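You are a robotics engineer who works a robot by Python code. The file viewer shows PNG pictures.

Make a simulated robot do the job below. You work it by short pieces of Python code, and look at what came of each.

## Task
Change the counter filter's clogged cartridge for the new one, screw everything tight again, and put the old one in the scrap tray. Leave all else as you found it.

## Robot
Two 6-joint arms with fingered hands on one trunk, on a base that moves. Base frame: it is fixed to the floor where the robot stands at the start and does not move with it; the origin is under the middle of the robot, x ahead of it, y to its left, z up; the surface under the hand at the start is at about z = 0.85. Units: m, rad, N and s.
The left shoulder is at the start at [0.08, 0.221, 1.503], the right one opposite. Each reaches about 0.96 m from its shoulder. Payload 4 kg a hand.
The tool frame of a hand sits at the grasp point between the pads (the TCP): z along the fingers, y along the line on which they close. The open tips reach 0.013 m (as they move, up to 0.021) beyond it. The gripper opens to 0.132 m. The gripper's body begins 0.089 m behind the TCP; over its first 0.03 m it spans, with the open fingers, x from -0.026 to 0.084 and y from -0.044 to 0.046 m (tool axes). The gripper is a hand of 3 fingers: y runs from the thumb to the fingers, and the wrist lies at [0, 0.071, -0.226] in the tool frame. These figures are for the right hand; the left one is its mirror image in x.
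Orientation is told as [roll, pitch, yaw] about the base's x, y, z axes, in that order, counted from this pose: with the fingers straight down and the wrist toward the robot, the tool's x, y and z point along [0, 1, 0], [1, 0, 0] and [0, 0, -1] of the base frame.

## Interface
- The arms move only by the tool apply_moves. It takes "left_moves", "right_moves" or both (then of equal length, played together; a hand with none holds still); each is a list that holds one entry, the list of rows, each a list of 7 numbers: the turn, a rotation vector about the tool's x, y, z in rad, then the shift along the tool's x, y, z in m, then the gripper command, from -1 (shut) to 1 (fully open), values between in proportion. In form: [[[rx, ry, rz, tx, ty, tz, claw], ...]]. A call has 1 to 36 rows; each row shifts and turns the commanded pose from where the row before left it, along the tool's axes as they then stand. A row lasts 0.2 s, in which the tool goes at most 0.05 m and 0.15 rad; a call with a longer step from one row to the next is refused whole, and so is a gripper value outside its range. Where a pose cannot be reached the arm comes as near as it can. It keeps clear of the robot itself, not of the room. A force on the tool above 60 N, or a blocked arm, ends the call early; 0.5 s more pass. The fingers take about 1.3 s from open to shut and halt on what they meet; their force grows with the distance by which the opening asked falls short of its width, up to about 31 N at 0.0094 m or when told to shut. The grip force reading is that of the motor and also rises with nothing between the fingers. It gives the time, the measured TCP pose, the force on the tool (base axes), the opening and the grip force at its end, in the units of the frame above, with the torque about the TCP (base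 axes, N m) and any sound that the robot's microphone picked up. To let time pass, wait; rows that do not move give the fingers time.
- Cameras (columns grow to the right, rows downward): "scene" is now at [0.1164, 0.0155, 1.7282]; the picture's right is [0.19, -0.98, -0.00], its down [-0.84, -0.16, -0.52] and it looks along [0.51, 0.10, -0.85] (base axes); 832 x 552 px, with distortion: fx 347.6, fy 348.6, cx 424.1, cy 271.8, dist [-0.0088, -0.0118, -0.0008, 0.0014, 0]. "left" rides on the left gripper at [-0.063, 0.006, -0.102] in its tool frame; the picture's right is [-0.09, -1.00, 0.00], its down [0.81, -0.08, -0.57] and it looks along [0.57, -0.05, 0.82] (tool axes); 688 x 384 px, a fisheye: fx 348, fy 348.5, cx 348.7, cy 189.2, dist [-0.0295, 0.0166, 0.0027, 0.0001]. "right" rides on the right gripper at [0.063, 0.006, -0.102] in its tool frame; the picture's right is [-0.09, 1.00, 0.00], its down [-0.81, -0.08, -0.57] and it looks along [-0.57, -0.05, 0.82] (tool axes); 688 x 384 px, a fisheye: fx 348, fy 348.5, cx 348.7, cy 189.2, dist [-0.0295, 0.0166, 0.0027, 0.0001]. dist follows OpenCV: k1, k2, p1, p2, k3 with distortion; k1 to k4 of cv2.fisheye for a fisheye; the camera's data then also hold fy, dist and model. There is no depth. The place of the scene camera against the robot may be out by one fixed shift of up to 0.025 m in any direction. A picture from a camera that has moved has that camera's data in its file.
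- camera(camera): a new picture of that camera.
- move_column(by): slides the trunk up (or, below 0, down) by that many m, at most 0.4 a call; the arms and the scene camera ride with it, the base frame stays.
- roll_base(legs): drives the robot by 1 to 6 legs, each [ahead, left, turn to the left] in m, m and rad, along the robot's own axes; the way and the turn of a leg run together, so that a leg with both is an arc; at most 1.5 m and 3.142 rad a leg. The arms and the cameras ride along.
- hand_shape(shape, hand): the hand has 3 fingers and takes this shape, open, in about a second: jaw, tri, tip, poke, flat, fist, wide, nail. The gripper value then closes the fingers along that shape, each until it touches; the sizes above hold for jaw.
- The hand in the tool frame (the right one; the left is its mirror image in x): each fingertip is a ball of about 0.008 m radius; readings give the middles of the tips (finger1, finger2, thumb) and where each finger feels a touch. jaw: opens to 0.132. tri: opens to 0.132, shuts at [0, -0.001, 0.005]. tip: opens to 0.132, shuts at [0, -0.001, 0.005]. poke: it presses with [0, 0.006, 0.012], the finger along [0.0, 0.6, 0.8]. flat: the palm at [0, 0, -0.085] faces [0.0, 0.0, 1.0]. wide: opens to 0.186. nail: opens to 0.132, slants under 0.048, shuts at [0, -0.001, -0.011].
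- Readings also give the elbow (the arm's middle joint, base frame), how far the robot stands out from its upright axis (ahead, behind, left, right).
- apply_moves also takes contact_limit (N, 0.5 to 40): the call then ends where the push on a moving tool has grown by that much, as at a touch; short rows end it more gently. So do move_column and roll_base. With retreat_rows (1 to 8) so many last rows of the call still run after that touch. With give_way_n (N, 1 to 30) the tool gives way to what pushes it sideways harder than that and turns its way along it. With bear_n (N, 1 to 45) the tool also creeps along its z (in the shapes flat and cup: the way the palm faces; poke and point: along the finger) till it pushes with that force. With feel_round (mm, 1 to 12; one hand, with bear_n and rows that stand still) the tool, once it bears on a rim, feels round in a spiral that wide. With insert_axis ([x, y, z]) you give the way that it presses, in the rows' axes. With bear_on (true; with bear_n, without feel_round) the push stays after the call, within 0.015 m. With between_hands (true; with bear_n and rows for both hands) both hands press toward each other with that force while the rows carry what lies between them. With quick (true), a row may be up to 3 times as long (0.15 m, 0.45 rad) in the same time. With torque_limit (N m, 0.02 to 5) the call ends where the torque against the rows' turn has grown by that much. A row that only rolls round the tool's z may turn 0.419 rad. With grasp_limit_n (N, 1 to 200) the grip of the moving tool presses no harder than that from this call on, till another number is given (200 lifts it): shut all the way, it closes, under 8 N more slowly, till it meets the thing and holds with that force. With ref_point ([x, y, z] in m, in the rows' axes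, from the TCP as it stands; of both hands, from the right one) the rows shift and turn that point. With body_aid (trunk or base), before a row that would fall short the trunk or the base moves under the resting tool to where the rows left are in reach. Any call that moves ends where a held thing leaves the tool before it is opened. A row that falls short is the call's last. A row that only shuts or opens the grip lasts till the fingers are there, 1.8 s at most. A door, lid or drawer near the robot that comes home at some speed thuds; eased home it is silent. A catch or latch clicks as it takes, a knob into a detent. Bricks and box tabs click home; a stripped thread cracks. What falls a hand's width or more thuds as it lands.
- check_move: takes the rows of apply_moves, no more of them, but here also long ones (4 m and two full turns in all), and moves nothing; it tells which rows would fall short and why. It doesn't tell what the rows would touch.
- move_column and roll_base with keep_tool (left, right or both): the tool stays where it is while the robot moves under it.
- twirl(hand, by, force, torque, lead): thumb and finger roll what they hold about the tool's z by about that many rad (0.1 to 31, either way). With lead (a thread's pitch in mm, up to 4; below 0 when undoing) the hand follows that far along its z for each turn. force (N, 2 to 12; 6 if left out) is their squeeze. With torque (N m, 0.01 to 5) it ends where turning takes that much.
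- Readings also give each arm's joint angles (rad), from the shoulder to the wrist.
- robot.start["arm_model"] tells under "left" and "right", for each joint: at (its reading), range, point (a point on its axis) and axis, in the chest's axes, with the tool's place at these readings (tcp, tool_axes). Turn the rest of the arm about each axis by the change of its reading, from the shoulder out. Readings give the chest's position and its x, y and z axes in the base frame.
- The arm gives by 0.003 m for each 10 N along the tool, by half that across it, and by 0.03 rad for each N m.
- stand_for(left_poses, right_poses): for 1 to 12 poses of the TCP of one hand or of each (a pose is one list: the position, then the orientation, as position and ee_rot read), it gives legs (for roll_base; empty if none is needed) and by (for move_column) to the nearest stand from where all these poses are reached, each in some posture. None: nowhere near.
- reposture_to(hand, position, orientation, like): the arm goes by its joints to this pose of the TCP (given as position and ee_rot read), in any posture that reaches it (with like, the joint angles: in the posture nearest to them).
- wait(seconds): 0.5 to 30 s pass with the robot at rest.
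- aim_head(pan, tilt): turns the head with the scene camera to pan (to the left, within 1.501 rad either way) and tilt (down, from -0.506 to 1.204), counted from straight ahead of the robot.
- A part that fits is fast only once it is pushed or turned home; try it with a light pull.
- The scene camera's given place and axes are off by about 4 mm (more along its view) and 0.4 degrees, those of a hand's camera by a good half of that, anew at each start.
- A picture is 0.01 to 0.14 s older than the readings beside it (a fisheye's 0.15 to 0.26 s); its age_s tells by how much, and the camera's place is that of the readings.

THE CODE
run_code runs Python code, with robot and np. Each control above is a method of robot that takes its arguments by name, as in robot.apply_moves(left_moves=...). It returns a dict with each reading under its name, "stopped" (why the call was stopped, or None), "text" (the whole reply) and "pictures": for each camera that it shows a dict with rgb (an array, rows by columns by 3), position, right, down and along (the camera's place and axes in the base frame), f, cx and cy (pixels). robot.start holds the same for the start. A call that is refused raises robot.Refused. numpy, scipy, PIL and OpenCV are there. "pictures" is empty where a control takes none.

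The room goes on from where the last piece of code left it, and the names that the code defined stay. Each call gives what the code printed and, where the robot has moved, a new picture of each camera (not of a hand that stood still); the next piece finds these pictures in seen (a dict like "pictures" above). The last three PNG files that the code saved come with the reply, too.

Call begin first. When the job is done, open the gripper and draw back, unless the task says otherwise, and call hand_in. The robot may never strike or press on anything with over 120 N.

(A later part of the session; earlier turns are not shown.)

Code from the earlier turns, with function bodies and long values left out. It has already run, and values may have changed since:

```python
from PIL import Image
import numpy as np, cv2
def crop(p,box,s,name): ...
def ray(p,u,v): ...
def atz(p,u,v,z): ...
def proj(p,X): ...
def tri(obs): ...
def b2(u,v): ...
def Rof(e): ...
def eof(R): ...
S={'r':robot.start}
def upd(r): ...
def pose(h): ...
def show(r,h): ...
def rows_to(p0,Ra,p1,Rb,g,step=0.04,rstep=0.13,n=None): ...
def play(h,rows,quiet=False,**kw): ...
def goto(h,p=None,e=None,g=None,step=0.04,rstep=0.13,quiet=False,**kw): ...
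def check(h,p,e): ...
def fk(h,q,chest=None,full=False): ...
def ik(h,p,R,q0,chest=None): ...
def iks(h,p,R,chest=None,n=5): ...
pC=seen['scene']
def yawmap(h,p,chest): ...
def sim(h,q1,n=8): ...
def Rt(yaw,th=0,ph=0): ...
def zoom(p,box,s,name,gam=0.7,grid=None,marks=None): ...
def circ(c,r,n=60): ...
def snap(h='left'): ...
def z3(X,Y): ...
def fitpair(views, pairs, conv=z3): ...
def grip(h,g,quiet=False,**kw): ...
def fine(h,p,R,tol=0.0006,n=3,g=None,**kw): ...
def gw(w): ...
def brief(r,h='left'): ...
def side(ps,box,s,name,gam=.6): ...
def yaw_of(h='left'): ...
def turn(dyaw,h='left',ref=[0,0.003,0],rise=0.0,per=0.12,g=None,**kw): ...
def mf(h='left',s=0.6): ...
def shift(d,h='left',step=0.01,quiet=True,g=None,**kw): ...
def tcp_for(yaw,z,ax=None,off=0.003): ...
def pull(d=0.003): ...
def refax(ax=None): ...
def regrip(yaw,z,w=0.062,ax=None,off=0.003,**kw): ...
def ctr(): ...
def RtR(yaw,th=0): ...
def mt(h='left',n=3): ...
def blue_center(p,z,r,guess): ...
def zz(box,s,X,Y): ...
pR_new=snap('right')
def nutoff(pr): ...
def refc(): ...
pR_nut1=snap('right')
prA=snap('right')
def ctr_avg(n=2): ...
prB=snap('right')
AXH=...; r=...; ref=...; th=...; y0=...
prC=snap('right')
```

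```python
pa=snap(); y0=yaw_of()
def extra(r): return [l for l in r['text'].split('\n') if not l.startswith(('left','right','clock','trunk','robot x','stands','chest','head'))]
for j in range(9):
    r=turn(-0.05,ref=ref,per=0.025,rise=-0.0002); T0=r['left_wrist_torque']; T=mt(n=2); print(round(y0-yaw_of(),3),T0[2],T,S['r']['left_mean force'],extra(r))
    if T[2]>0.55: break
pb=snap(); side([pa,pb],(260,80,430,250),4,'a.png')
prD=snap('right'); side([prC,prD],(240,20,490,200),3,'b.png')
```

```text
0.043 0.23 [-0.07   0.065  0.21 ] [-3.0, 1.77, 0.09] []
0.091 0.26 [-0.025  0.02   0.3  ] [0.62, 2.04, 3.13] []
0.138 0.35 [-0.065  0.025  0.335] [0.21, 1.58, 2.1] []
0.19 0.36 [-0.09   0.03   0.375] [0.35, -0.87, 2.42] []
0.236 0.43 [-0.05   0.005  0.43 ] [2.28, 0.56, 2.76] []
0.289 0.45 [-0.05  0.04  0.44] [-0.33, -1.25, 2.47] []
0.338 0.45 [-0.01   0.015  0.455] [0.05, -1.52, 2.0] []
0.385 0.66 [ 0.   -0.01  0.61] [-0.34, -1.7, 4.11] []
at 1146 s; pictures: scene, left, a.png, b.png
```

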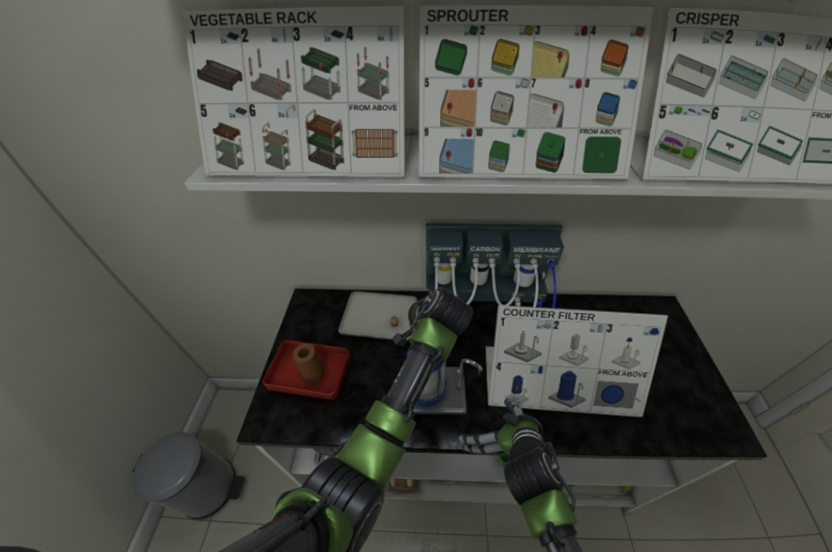

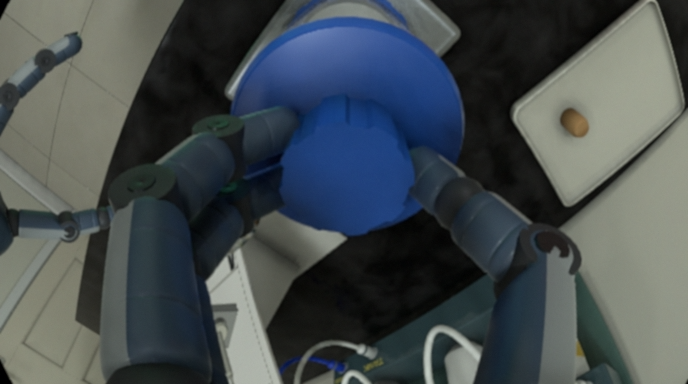

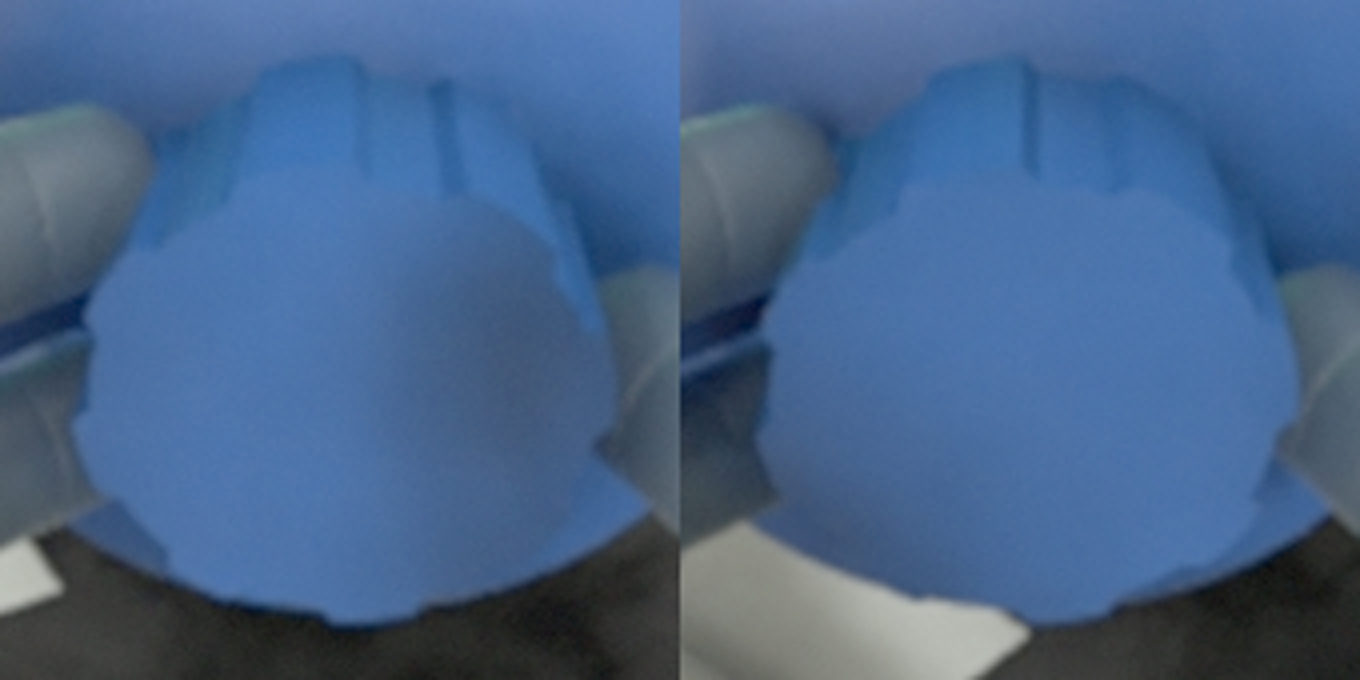

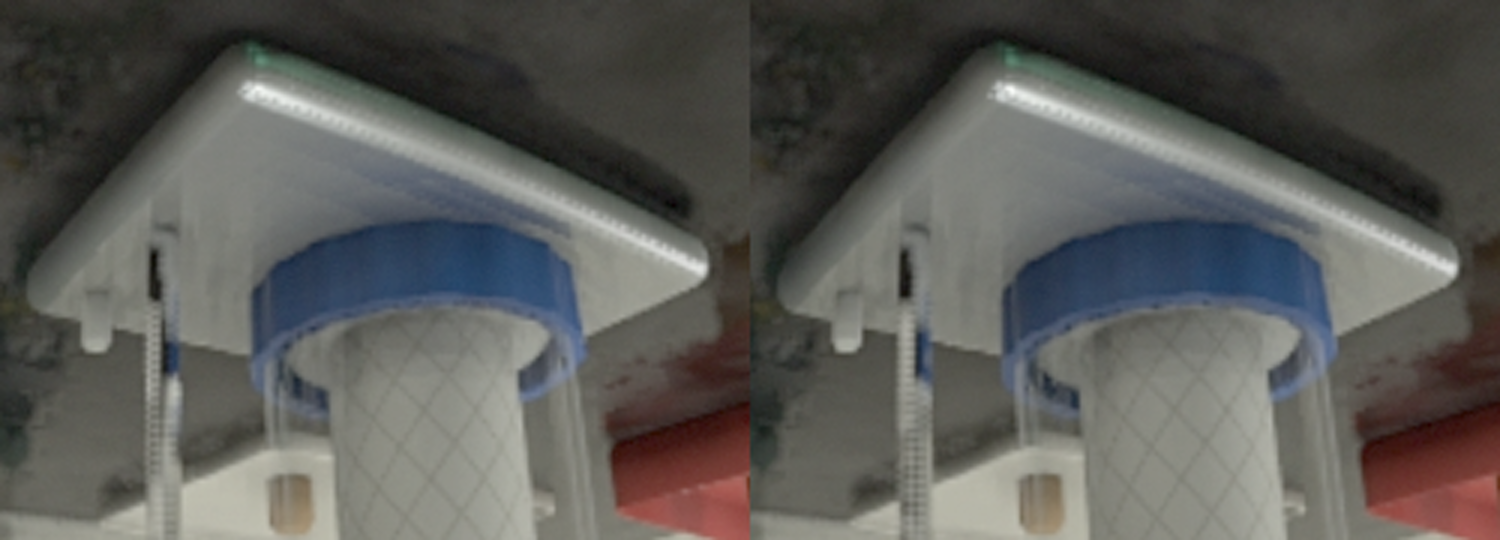

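```python
r=grip('left',gw(0.066),quiet=True)
r=shift([0,0,0.04],step=0.012); brief(r)
prE=snap('right'); zoom(prE,(240,20,490,384),3,'a.png',marks=[circ([*AXH,1.085],0.0215),circ([*AXH,1.0127],0.03),circ([*AXH,0.89],0.0545)])
side([pR_new,pR_nut1,prE],(340,150,440,300),4,'b.png')
```

```text
p [0.5976, 0.0113, 1.1117] e [-0.005, -0.003, -2.582] F [-0.8, -0.3, -0.4] T [-0.01, 0.0, -0.03] w 0.0659 ff 0.1  []
at 1150 s; pictures: scene, left, a.png, b.png
```

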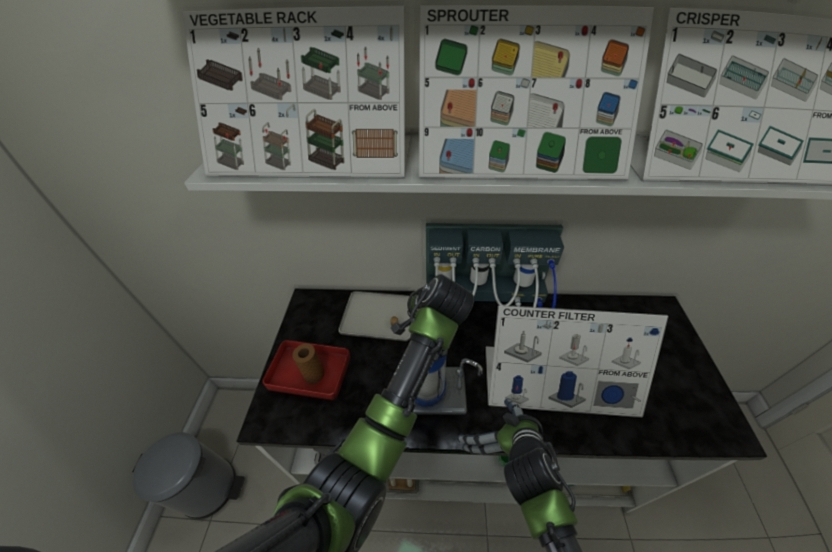

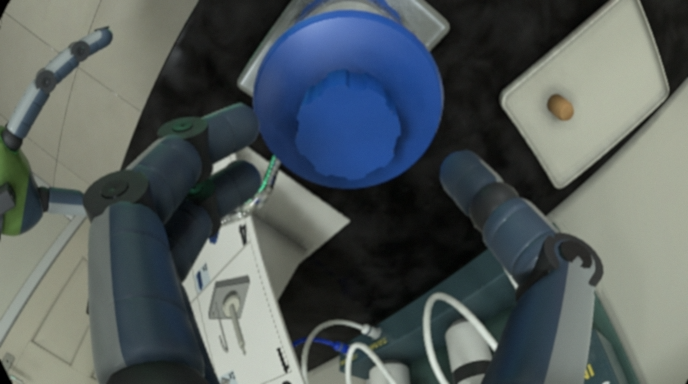

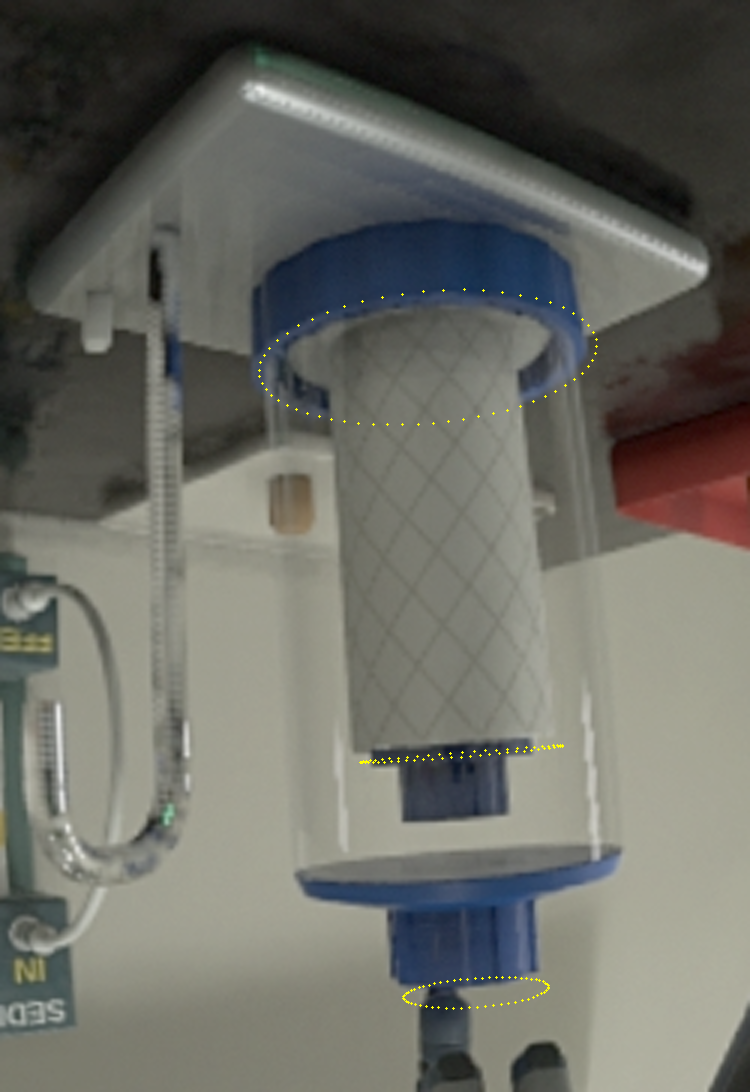

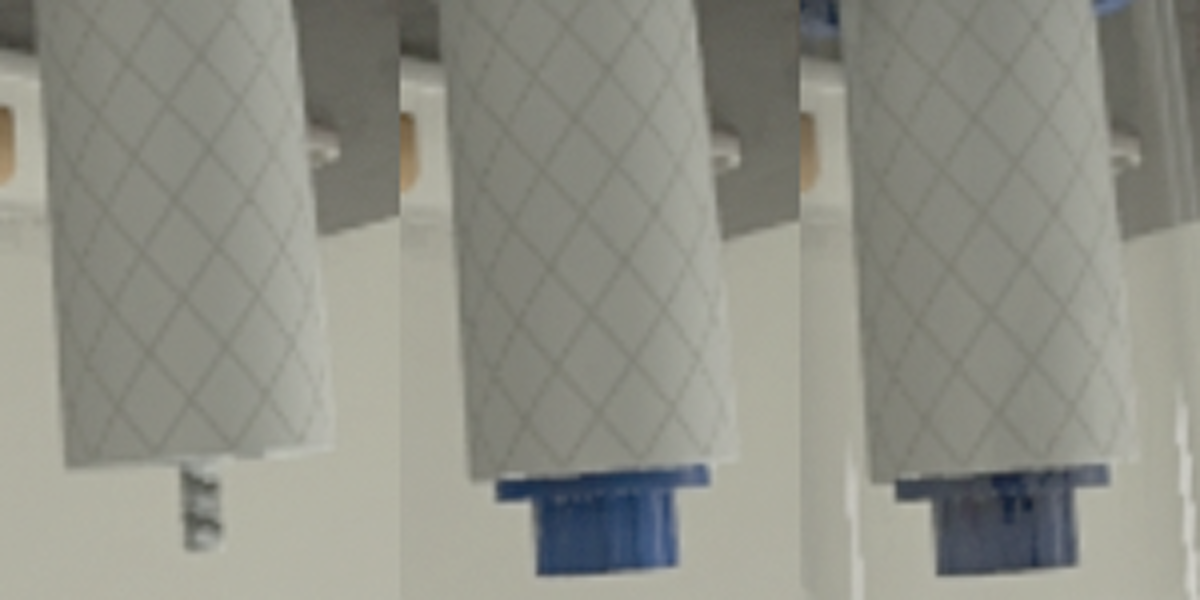

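```python
r=shift([0,0,0.05],step=0.02)
r=goto('left',[0.50,0.20,1.18],Rt(-2.45),g=1.0,step=0.03,quiet=True); brief(r)
r=goto('left',[0.40,0.52,1.18],Rt(-2.0),step=0.03,quiet=True); brief(r)
r=goto('right',[0.42,-0.22,1.00],RtR(2.2,0.3),quiet=True); brief(r,'right')
r=goto('right',[0.36,-0.42,1.08],RtR(1.9,0.0),quiet=True); brief(r,'right')
r=goto('right',[0.30,-0.58,1.14],RtR(1.6,0.0),quiet=True); brief(r,'right')
robot.wait(seconds=2)
pF=robot.camera(camera='scene')['pictures']['scene']
a=np.vstack([pC['rgb'][210:460,230:690],pF['rgb'][210:460,230:690]])
Image.fromarray(cv2.resize((255*(a/255)**.7).astype(np.uint8),None,fx=2.5,fy=2.5,interpolation=cv2.INTER_CUBIC)).save('a.png')
print(S['r']['left_width'],S['r']['right_width'])
```

```text
p [0.5024, 0.1976, 1.1796] e [0.008, 0.003, -2.455] F [0.1, 0.3, 0.3] T [-0.01, 0.04, 0.0] w 0.1311 ff 0.0  []
p [0.3988, 0.5194, 1.1809] e [0.001, 0.006, -1.998] F [-0.6, -0.7, -0.1] T [0.0, -0.03, -0.01] w 0.1314 ff 0.0  []
p [0.4206, -0.2206, 1.0013] e [-0.301, -0.004, 2.196] F [-0.7, 0.3, -0.3] T [-0.03, -0.01, 0.03] w 0.1319 ff 0.2  []
p [0.3601, -0.4233, 1.0778] e [0.001, 0.005, 1.902] F [-0.4, -0.2, -0.7] T [0.02, 0.0, -0.01] w 0.1319 ff 0.1  []
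p [0.2984, -0.5762, 1.1436] e [0.002, -0.003, 1.6] F [-0.3, -0.3, 0.6] T [0.0, -0.02, 0.0] w 0.1319 ff 0.1  []
0.1314 0.1319
at 1164 s; pictures: scene, right, left, a.png
```

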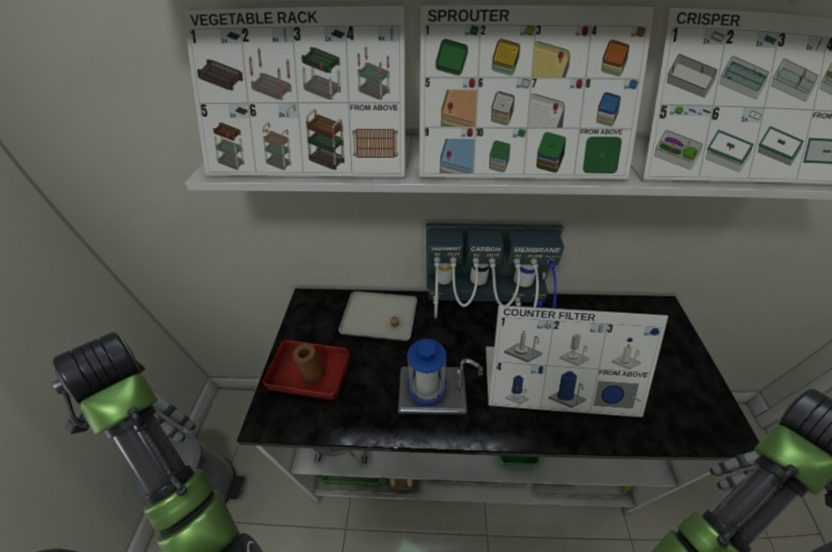

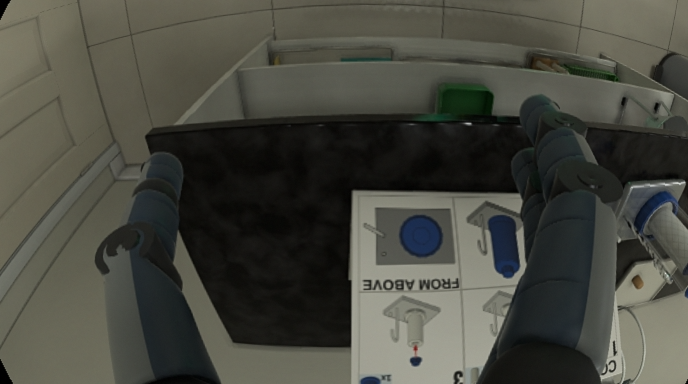

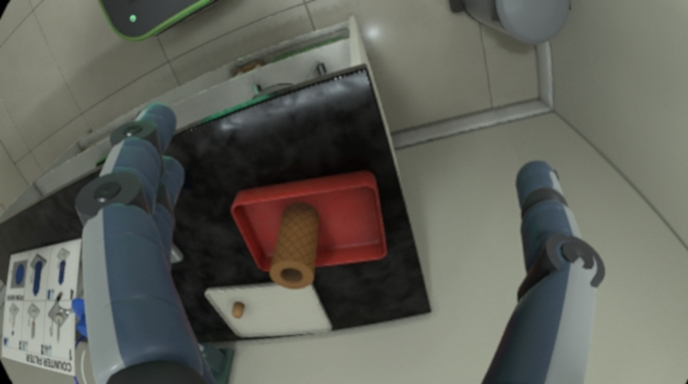

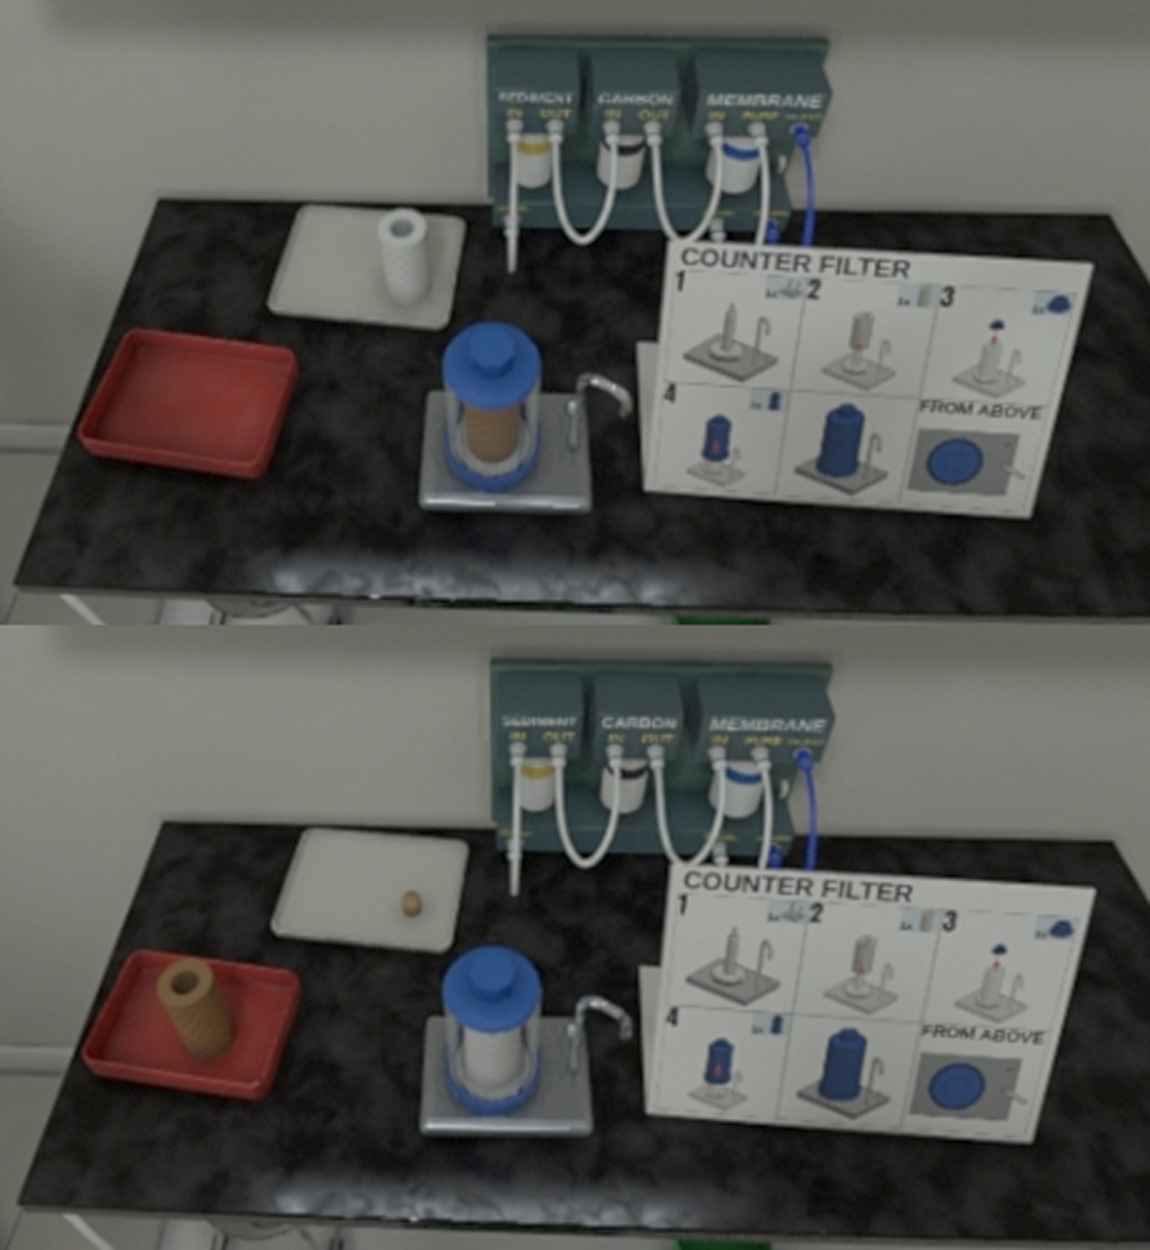

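Request:
hand_in()

```text
Handed in.
```

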